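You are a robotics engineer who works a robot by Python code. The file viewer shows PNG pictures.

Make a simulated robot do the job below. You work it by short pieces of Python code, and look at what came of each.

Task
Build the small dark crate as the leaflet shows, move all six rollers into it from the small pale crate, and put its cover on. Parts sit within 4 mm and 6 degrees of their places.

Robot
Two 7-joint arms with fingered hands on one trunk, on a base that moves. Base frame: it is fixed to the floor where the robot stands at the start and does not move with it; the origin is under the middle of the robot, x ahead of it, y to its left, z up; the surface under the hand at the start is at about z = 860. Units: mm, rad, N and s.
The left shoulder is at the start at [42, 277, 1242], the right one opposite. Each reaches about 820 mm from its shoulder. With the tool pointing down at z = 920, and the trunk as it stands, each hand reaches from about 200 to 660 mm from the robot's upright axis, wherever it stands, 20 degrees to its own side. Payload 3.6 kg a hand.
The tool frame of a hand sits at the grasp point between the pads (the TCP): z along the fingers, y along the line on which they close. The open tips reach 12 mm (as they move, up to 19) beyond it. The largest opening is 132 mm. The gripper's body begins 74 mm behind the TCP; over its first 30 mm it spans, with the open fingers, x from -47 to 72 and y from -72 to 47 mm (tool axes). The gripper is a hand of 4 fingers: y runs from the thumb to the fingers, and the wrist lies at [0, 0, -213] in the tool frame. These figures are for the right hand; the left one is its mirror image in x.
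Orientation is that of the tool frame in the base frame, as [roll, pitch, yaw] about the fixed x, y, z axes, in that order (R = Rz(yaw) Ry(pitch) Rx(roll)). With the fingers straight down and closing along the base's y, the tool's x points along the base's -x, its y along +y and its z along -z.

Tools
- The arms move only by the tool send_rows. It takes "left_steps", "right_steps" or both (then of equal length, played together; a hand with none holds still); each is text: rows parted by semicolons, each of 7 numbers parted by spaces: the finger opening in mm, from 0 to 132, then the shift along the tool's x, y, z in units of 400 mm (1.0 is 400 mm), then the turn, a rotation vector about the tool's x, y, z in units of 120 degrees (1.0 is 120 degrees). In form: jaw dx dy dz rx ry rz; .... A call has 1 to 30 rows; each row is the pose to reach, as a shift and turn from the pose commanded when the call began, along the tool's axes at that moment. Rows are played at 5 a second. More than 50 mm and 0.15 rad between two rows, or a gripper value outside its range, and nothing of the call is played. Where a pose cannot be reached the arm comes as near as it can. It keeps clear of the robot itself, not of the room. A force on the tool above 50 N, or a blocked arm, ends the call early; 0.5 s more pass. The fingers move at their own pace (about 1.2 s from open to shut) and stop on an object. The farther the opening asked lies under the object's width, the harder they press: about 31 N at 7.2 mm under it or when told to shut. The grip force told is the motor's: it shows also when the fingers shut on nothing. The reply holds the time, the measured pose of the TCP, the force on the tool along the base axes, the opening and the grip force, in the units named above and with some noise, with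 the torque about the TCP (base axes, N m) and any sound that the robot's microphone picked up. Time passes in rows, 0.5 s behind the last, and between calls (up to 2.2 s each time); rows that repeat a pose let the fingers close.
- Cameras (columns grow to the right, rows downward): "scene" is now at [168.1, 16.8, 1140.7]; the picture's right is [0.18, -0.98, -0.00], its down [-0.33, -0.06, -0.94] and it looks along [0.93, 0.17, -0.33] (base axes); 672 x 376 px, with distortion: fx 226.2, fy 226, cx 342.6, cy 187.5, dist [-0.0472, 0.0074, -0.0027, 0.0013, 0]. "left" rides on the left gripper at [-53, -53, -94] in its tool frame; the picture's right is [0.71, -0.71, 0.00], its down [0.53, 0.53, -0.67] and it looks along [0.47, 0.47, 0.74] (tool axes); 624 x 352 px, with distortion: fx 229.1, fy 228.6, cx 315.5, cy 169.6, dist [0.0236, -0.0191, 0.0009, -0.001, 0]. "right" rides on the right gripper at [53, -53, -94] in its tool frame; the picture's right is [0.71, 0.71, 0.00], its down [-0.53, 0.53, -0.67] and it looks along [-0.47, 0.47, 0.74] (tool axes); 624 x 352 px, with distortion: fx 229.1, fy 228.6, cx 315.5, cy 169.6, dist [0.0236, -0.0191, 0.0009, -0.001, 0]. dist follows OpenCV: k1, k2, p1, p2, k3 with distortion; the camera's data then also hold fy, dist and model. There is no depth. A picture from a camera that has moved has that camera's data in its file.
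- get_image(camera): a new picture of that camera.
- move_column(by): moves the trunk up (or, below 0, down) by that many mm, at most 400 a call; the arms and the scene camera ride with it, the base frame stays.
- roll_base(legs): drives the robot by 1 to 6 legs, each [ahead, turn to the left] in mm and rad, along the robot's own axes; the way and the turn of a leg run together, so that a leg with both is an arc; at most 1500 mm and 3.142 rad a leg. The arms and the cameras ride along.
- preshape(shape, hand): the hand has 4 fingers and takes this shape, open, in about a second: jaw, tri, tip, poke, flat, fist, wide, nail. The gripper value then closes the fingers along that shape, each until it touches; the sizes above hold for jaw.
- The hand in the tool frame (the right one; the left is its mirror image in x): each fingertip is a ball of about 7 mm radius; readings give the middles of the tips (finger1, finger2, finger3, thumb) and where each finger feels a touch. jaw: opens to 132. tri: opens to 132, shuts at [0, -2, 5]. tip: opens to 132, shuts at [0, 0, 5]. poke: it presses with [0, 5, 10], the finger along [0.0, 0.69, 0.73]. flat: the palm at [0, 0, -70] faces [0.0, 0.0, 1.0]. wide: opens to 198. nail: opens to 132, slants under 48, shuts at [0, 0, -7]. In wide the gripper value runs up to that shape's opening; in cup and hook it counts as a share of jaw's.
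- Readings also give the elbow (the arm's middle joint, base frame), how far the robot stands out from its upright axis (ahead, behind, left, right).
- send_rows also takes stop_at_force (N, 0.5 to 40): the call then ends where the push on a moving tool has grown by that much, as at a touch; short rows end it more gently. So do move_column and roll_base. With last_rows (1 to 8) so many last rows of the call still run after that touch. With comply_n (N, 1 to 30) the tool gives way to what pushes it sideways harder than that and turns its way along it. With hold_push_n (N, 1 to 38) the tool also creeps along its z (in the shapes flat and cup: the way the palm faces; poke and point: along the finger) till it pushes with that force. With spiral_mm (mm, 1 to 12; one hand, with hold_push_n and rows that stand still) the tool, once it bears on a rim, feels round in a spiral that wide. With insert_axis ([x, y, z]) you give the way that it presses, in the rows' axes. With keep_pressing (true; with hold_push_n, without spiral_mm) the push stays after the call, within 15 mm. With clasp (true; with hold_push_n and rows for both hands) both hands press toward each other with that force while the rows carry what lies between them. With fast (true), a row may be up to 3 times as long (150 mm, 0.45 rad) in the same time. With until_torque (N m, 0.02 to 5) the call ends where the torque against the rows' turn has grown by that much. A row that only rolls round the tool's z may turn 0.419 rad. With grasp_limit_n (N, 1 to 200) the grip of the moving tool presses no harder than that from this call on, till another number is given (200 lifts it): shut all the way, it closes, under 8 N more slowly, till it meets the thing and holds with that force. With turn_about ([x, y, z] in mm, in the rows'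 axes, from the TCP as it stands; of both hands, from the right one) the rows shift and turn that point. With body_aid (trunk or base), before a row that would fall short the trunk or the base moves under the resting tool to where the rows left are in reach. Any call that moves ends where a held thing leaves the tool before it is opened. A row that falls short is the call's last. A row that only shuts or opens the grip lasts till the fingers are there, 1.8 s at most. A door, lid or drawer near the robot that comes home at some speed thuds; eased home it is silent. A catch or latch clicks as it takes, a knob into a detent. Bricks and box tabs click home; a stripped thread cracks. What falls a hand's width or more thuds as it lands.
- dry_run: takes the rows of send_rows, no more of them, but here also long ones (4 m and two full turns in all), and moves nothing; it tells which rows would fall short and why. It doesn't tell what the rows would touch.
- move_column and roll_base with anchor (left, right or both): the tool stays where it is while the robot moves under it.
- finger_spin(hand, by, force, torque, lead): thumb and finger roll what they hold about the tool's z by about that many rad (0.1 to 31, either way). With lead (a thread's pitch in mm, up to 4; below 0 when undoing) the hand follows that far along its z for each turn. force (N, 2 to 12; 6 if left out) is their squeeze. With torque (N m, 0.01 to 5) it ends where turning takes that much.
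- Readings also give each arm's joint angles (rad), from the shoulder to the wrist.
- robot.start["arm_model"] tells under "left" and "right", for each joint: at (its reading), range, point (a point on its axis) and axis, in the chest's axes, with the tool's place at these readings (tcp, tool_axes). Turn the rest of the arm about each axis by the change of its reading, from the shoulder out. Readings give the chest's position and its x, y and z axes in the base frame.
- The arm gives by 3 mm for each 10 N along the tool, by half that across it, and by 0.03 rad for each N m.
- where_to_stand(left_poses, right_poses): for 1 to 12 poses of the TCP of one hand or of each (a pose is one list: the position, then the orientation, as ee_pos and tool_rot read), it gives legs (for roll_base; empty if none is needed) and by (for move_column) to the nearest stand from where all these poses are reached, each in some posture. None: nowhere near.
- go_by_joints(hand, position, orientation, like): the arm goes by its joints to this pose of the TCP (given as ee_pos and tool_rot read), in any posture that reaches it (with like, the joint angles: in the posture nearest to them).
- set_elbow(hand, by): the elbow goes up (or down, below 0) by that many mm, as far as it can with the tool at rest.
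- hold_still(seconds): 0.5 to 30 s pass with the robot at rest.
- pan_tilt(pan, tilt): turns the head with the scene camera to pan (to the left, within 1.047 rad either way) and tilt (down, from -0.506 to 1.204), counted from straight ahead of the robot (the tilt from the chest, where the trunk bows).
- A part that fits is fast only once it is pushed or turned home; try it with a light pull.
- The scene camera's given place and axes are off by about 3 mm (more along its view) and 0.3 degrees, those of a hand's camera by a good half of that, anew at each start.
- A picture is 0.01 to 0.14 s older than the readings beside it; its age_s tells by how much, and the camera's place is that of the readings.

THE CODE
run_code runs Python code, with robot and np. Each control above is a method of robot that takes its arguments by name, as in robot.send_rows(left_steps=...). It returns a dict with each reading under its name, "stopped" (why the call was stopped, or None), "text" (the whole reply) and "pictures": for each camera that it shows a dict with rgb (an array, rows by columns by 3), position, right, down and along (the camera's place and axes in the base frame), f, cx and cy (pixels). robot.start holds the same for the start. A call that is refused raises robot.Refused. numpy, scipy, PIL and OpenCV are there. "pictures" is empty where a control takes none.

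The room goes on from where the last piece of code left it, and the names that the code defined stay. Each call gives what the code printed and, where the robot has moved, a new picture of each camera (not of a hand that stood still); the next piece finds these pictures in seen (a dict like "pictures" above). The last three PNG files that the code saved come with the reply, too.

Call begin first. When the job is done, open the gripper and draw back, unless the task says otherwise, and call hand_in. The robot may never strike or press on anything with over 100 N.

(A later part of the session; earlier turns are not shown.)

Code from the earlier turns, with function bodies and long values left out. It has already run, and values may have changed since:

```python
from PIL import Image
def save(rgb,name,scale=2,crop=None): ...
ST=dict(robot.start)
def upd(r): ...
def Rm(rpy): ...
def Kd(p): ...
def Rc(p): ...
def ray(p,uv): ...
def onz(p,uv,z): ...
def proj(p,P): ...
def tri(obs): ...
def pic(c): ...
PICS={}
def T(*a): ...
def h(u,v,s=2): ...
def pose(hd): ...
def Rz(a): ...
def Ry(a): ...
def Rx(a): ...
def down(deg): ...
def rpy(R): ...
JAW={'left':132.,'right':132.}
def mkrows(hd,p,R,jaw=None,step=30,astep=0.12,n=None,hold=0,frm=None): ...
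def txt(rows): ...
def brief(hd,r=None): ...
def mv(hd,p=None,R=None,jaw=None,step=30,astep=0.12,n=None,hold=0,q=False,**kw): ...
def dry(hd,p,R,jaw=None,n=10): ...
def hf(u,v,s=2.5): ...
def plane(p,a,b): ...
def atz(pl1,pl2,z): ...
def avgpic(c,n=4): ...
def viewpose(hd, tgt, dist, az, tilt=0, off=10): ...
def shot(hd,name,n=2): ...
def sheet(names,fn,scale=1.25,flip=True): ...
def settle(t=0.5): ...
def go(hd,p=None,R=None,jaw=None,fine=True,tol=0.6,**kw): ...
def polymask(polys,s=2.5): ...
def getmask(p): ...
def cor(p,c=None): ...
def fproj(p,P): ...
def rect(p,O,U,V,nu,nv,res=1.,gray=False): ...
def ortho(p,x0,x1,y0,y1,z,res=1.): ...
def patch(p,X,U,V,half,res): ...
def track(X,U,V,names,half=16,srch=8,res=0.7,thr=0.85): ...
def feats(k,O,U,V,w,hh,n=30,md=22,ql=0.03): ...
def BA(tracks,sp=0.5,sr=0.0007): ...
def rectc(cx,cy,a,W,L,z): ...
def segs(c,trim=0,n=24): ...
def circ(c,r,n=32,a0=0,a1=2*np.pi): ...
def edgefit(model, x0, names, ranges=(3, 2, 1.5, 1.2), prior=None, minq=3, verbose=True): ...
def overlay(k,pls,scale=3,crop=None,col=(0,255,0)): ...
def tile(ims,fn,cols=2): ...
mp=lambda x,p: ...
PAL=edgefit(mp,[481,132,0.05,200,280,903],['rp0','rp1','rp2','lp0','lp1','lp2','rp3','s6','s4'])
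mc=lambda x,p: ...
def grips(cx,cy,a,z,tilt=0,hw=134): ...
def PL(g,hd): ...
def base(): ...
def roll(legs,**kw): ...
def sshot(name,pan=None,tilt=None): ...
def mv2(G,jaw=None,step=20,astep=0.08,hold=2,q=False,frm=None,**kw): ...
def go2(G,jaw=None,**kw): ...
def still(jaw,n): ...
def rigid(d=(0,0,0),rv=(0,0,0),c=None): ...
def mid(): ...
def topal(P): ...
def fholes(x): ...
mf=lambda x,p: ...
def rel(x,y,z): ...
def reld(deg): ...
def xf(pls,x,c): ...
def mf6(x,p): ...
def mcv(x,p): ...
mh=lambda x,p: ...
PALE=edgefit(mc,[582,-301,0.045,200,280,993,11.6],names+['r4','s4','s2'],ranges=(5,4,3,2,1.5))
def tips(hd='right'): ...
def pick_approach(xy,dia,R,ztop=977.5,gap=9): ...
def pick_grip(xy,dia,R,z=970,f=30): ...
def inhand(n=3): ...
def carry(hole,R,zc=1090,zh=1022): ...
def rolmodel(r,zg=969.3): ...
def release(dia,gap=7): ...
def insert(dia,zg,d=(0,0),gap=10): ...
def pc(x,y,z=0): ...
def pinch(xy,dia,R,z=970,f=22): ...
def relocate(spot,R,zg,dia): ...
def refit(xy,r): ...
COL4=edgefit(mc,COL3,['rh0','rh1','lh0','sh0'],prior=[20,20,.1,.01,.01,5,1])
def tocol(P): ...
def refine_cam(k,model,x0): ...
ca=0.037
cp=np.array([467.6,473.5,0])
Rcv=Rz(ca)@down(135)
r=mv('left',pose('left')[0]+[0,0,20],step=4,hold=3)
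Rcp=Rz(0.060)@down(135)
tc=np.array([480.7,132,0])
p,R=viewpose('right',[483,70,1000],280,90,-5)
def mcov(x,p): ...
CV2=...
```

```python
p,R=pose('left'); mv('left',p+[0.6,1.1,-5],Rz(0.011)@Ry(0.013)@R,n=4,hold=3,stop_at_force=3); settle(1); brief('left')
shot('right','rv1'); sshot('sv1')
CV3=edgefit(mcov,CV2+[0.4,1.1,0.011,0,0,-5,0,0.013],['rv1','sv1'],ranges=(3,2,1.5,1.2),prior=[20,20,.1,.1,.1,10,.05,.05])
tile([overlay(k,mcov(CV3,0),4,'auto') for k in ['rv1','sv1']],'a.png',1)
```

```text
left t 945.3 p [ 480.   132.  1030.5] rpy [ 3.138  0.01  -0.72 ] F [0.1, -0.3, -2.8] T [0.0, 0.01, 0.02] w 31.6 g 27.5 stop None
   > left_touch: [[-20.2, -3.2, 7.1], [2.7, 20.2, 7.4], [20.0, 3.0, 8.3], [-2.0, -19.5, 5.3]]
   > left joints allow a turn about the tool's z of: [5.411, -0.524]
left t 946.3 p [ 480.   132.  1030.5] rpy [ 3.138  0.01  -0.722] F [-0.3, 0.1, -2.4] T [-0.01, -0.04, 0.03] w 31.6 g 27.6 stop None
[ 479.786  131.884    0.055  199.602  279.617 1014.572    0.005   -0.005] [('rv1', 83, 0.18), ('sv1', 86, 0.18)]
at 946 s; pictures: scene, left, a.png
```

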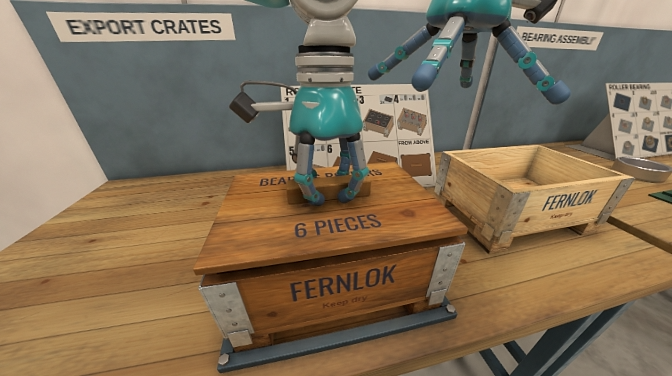

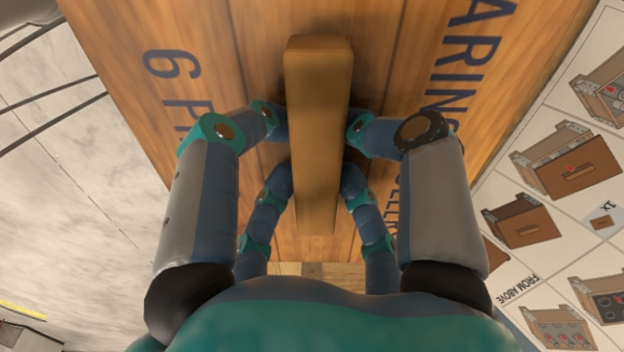

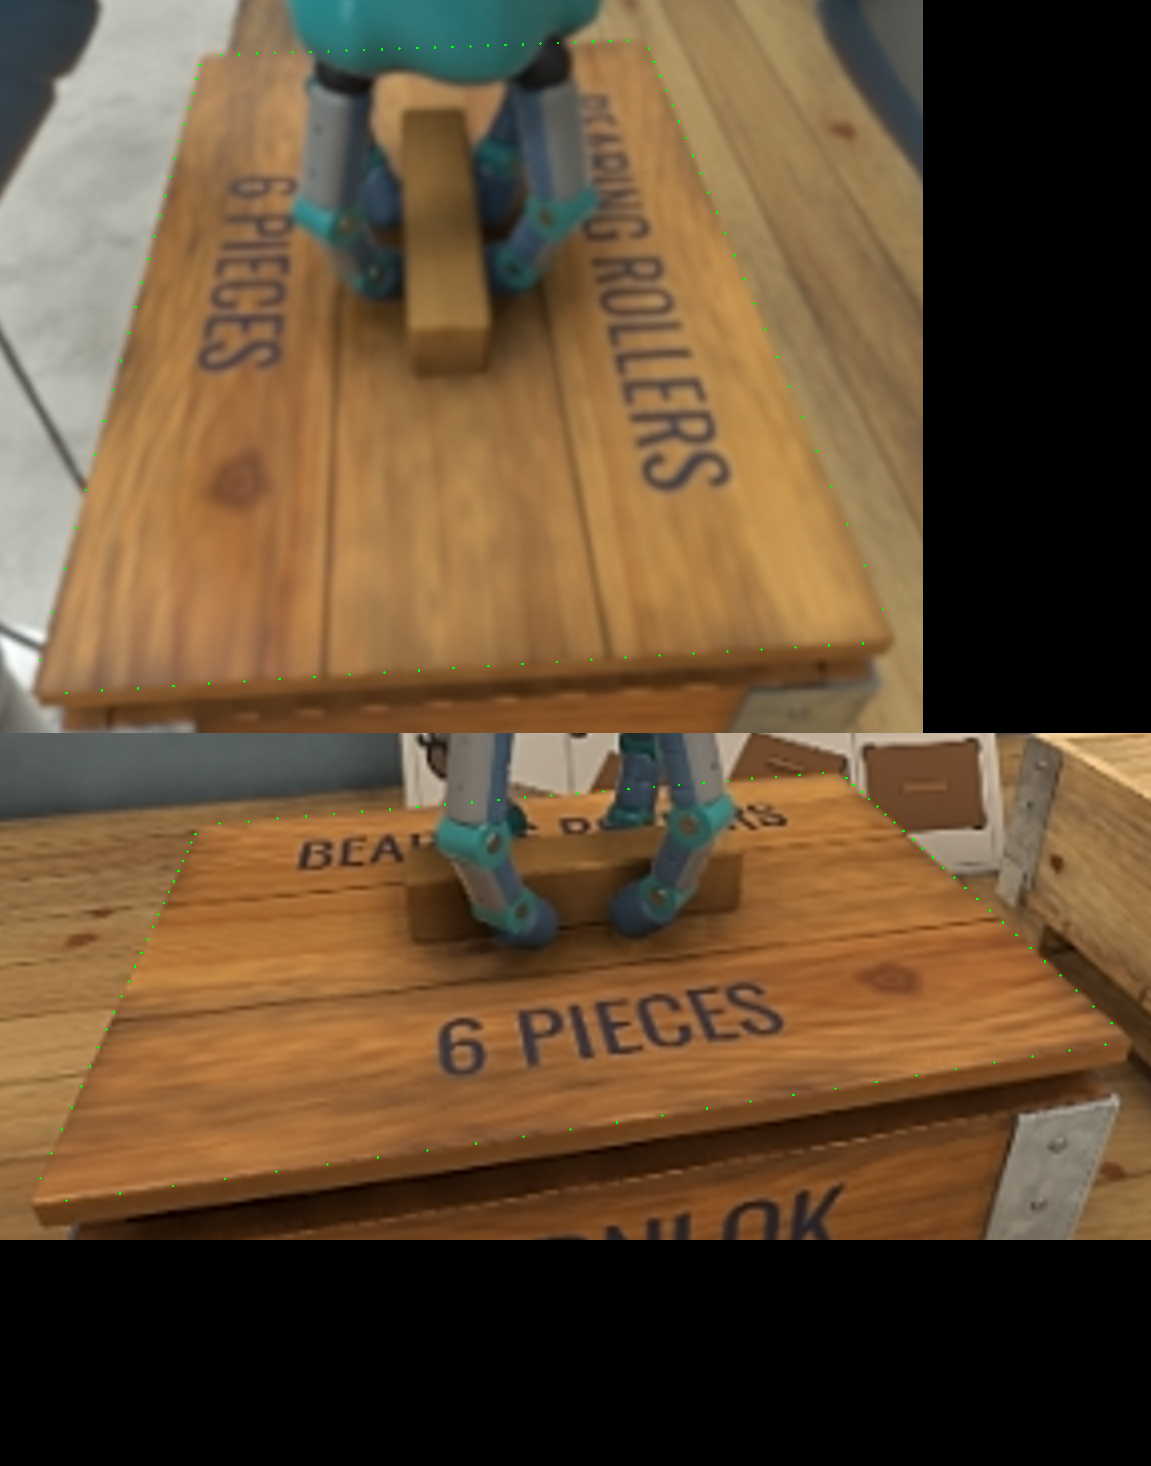

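```python
p,R=pose('left'); r=mv('left',p+[0.5,0,-20],Rz(0.003)@R,step=1.2,stop_at_force=5); settle(1); brief('left')
shot('right','rv2'); sshot('sv2')
z=CV3[5]+pose('left')[0][2]-p[2]
CV4=edgefit(mcov,np.r_[CV3[:5],z,0,0],['rv2','sv2'],ranges=(3,2,1.5,1.2),prior=[20,20,.1,.1,.1,10,.05,.05])
save(PICS['sv2']['rgb'],'a.png',5,(180,150,490,376))
```

```text
left t 949.5 p [ 479.8  132.9 1018.4] rpy [ 3.139  0.008 -0.715] F [-0.1, 0.7, -0.3] T [-0.03, -0.08, -0.02] w 30.8 g 28.0 stop stopped in row 14 (left hand): the force on the tool changed by as much as was asked; the commanded pose now lies on the row's line, as far along as the tool got
   > left_touch: [[-20.3, -2.9, 7.3], [2.5, 20.0, 8.0], [19.9, 2.5, 8.9], [-2.3, -19.3, 5.6]]
   > left joints allow a turn about the tool's z of: [5.411, -0.524]
   > stopped in row 14 (left hand): the force on the tool changed by as much as was asked; the commanded pose now lies on the row's line, as far along as the tool got
left t 950.5 p [ 479.8  132.9 1018.4] rpy [ 3.139  0.008 -0.715] F [-0.8, -0.2, -1.1] T [0.0, -0.07, 0.02] w 30.8 g 28.2 stop None
[ 480.225  132.181    0.064  199.63   279.655 1001.935   -0.003   -0.004] [('rv2', 72, 0.12), ('sv2', 89, 0.19)]
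at 950 s; pictures: scene, left, a.png
```

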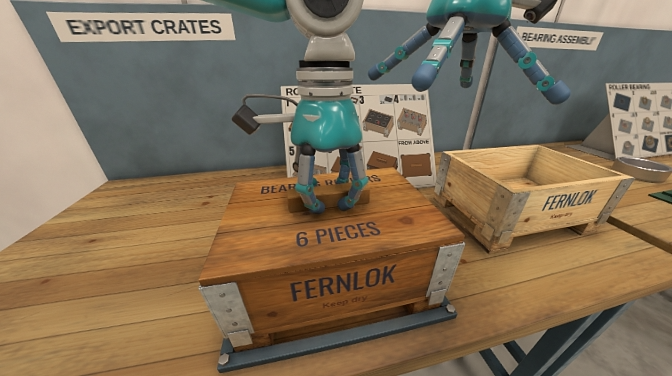

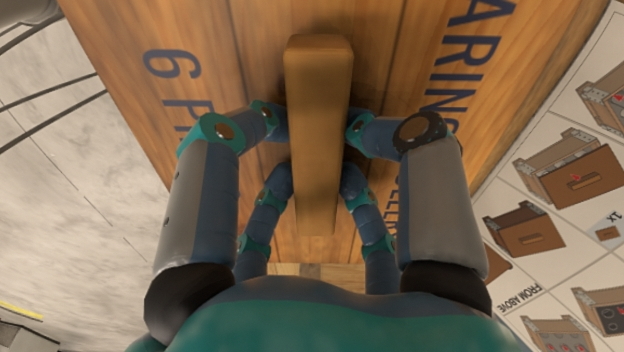

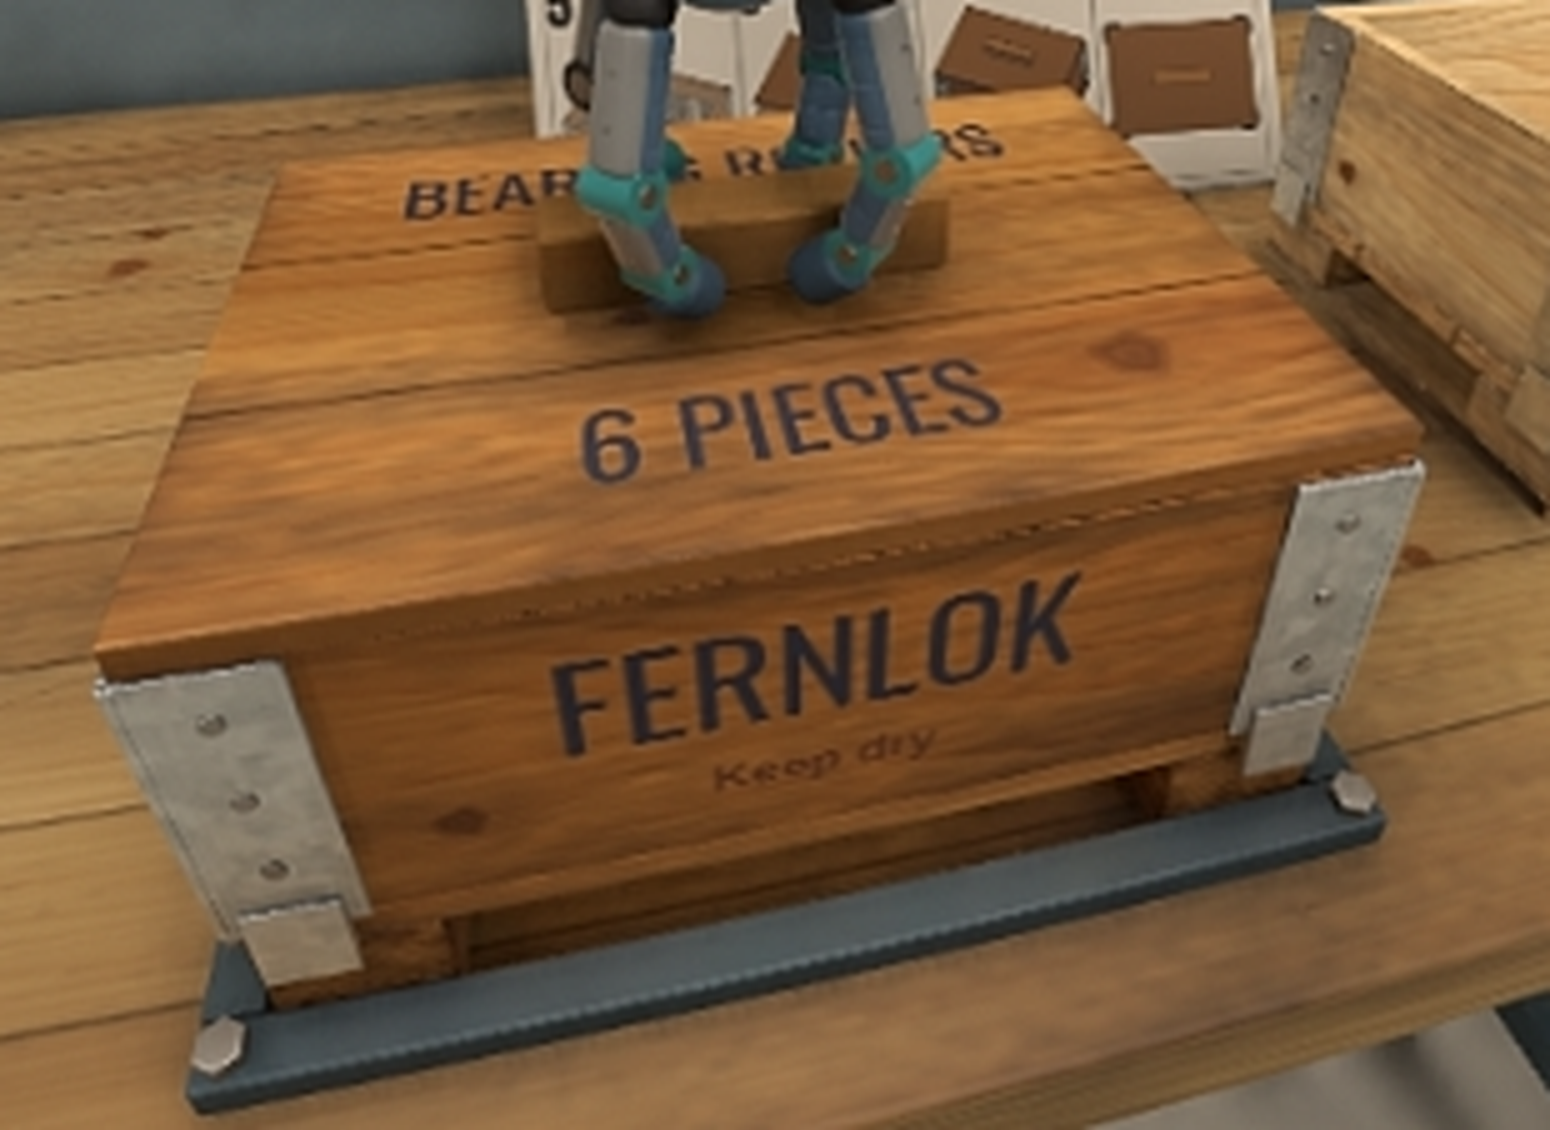

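```python
r=upd(robot.send_rows(left_steps=still(10,10),hold_push_n=10)); brief('left',r)
p,R=pose('left'); mv('left',p+[0,0,2.0],R,n=2,hold=2)
mv('left',jaw=62,hold=5)
p,R=pose('left'); mv('left',p+[0,0,35],R,step=6,stop_at_force=4,q=True); mv('left',p+[0,0,130],R,step=20,q=True)
go('left',[470,400,1170],down(135),fine=False)
upd(robot.preshape(shape='wide',hand='left')); JAW['left']=198
p,R=viewpose('right',[481,100,980],330,90,-12); go('right',p,R,fine=False); settle(1); shot('right','rz0')
go('right',rel(400,-300,1180),reld(20),fine=False)
p,R=viewpose('left',[481,165,980],330,-90,-12); go('left',p,R,fine=False); settle(1); shot('left','lz0')
go('left',rel(400,320,1180),reld(120),fine=False); settle(1); sshot('sz0',0.05,0.5)
CV5=edgefit(mcov,CV4,['rz0','lz0','sz0'],ranges=(3,2,1.5,1.2),prior=[20,20,.1,.1,.1,10,.05,.05])
print('pallet',PAL)
P2=edgefit(mc,PALE,['sz0'],prior=[20,20,.1,.01,.01,.01,.01]); print(P2-PALE)
ims=[Image.fromarray(PICS[k]['rgb'][::-1,::-1].copy()).crop((170,110,450,351)).resize((840,723),Image.LANCZOS) for k in ['rz0','lz0']]
tile(ims,'a.png'); save(PICS['sz0']['rgb'],'b.png',2.5)
```

```text
left t 953.0 p [ 479.8  132.9 1018.3] rpy [ 3.139  0.005 -0.712] F [-1.9, 1.3, 6.6] T [-0.04, -0.03, 0.0] w 30.9 g 28.2 stop None
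   > left_touch: [[-19.6, -3.1, 8.4], [2.6, 20.3, 7.5], [19.7, 3.5, 9.5], [-1.8, -19.1, 5.2]]
   > left joints allow a turn about the tool's z of: [5.411, -0.524]
left t 954.3 p [ 479.8  132.9 1018.3] rpy [ 3.141  0.007 -0.711] F [0.7, 0.5, 2.5] T [-0.06, -0.05, 0.0] w 30.9 g 28.1 stop None
   > left_touch: [[-19.7, -3.2, 7.5], [3.3, 20.3, 8.8], [20.2, 3.4, 9.0], [-2.6, -18.9, 5.4]]
   > left joints allow a turn about the tool's z of: [5.411, -0.524]
left t 956.9 p [ 479.9  132.7 1018.3] rpy [ 3.141  0.011 -0.714] F [0.1, -0.5, 0.7] T [0.0, 0.01, 0.0] w 62.4 g 0.2 stop None
   > left joints allow a turn about the tool's z of: [5.411, -0.524]
[ 480.167  131.517    0.067  199.67   279.638 1001.99     0.      -0.001] [('rz0', 91, 0.3), ('lz0', 95, 0.3), ('sz0', 93, 0.19)]
pallet [480.824 131.91    0.06  199.235 279.337 902.746]
[ 581.55  -301.515    0.035  197.942  278.47   993.787   10.948] [('sz0', 146, 0.17)]
[-0.543 -0.559 -0.003  0.001  0.001  0.002 -0.001]
at 975 s; pictures: scene, right, left, a.png, b.png
```

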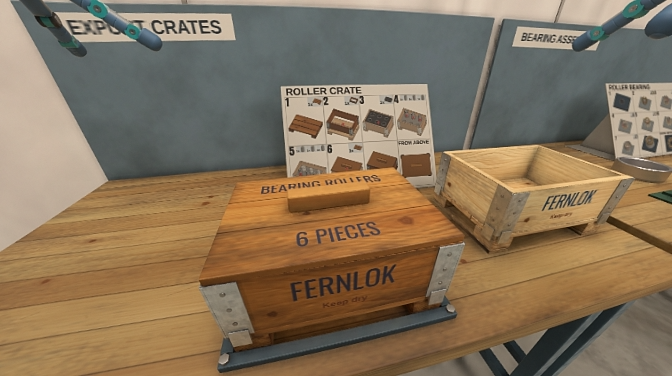

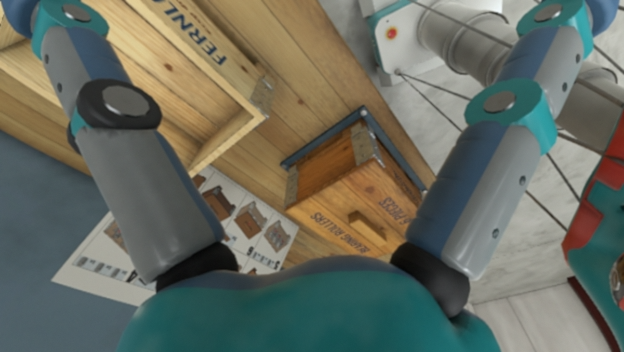

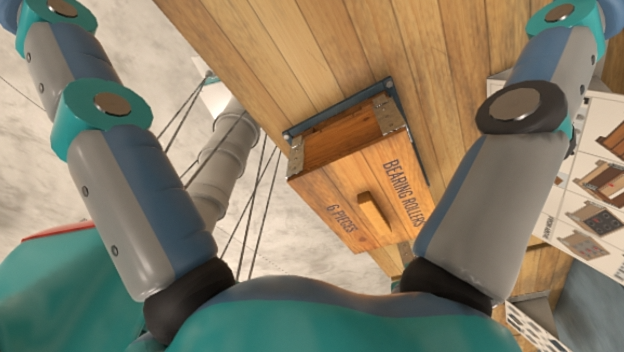

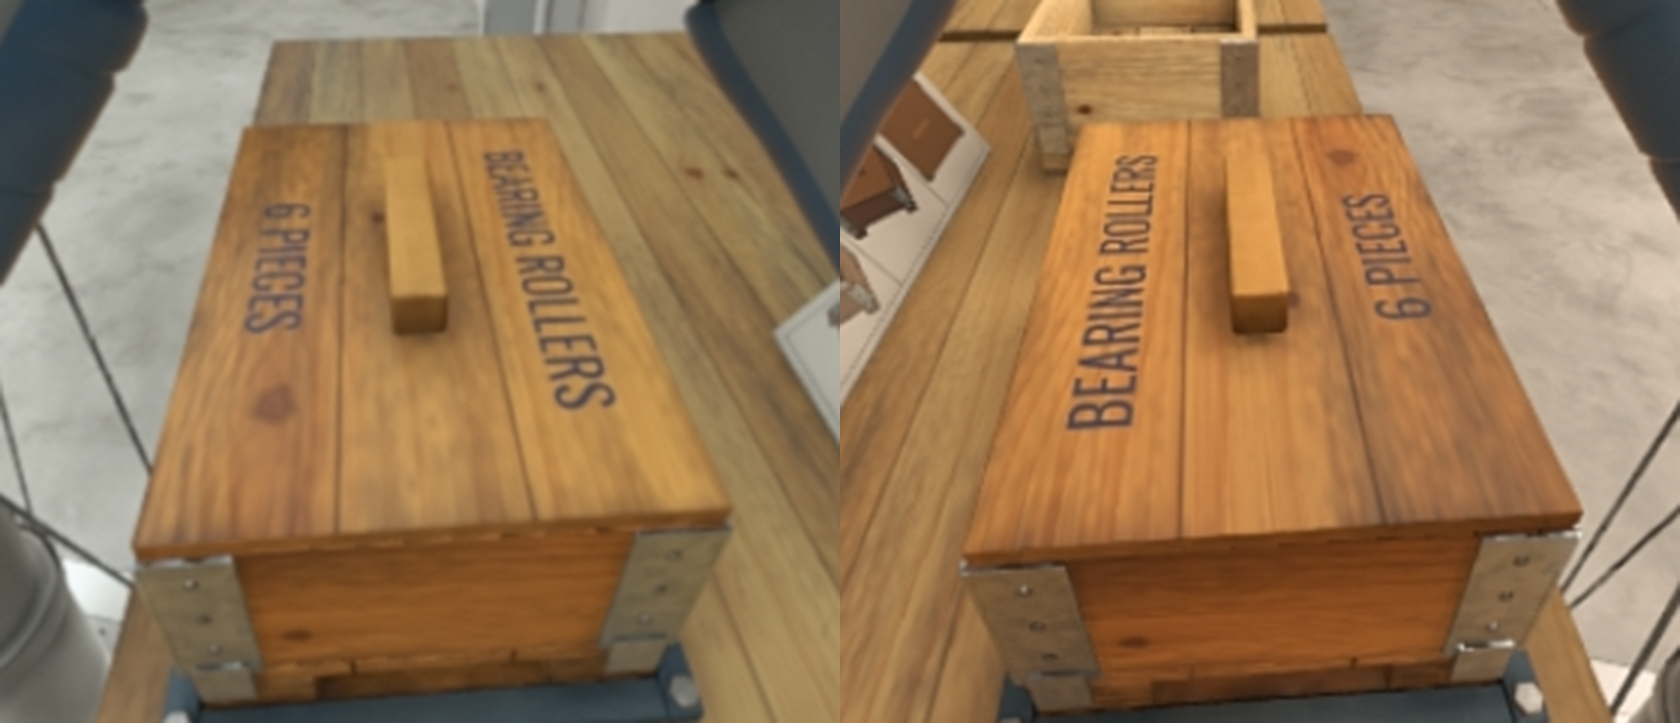

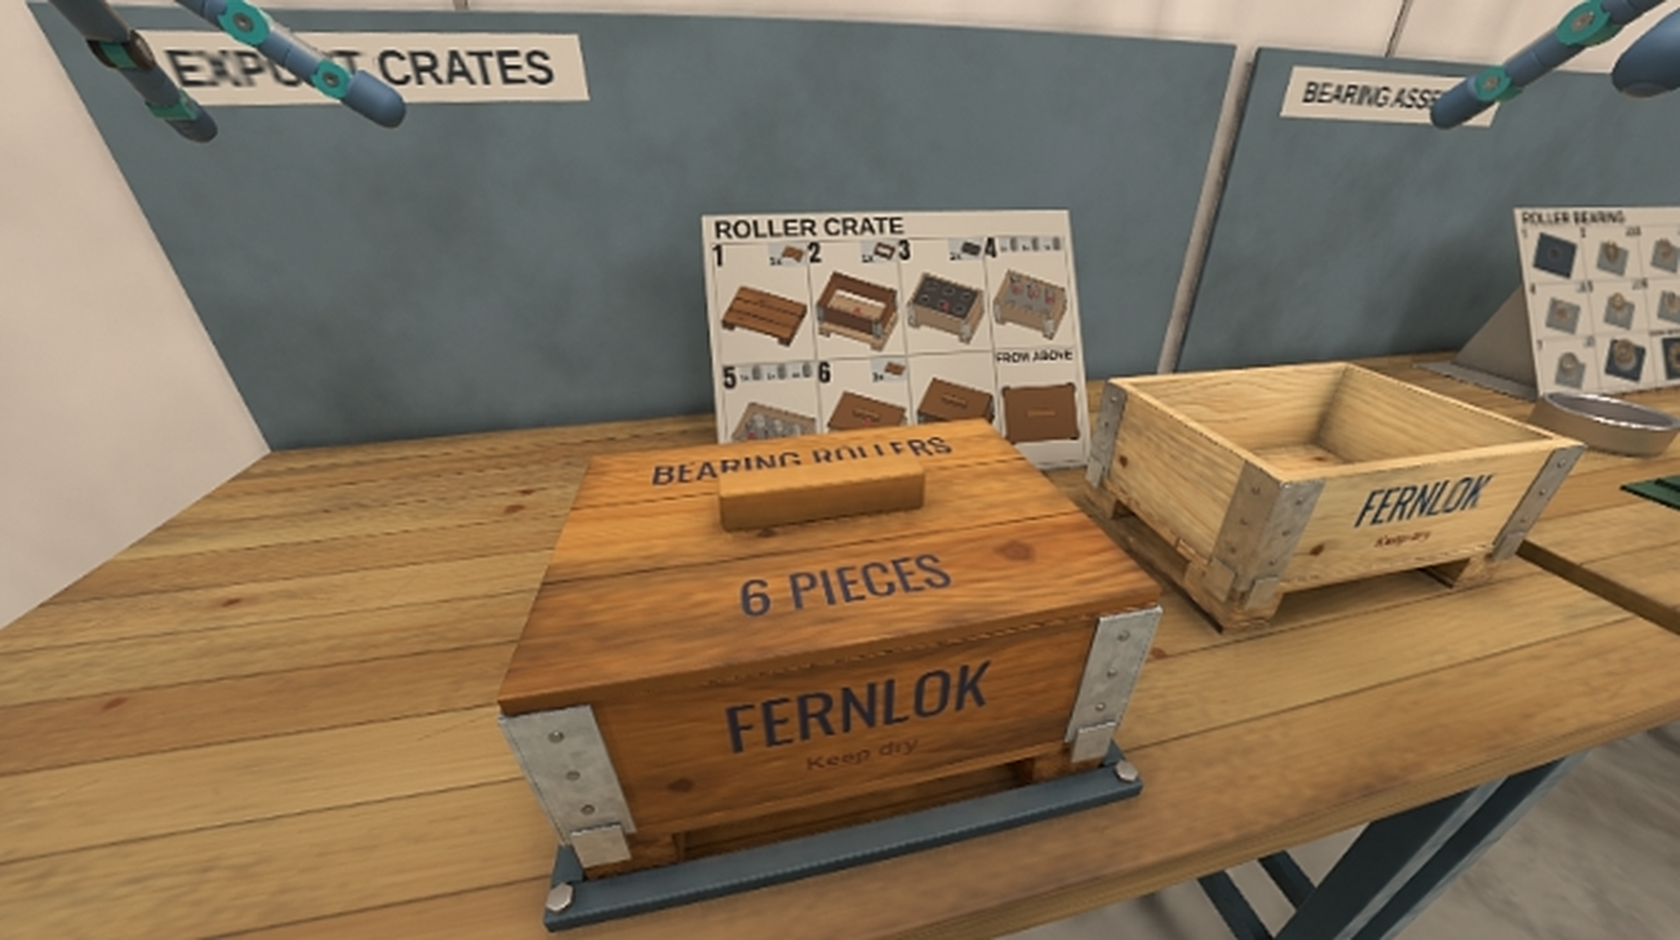

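Request:
hand_in()

```text
Handed in.
```

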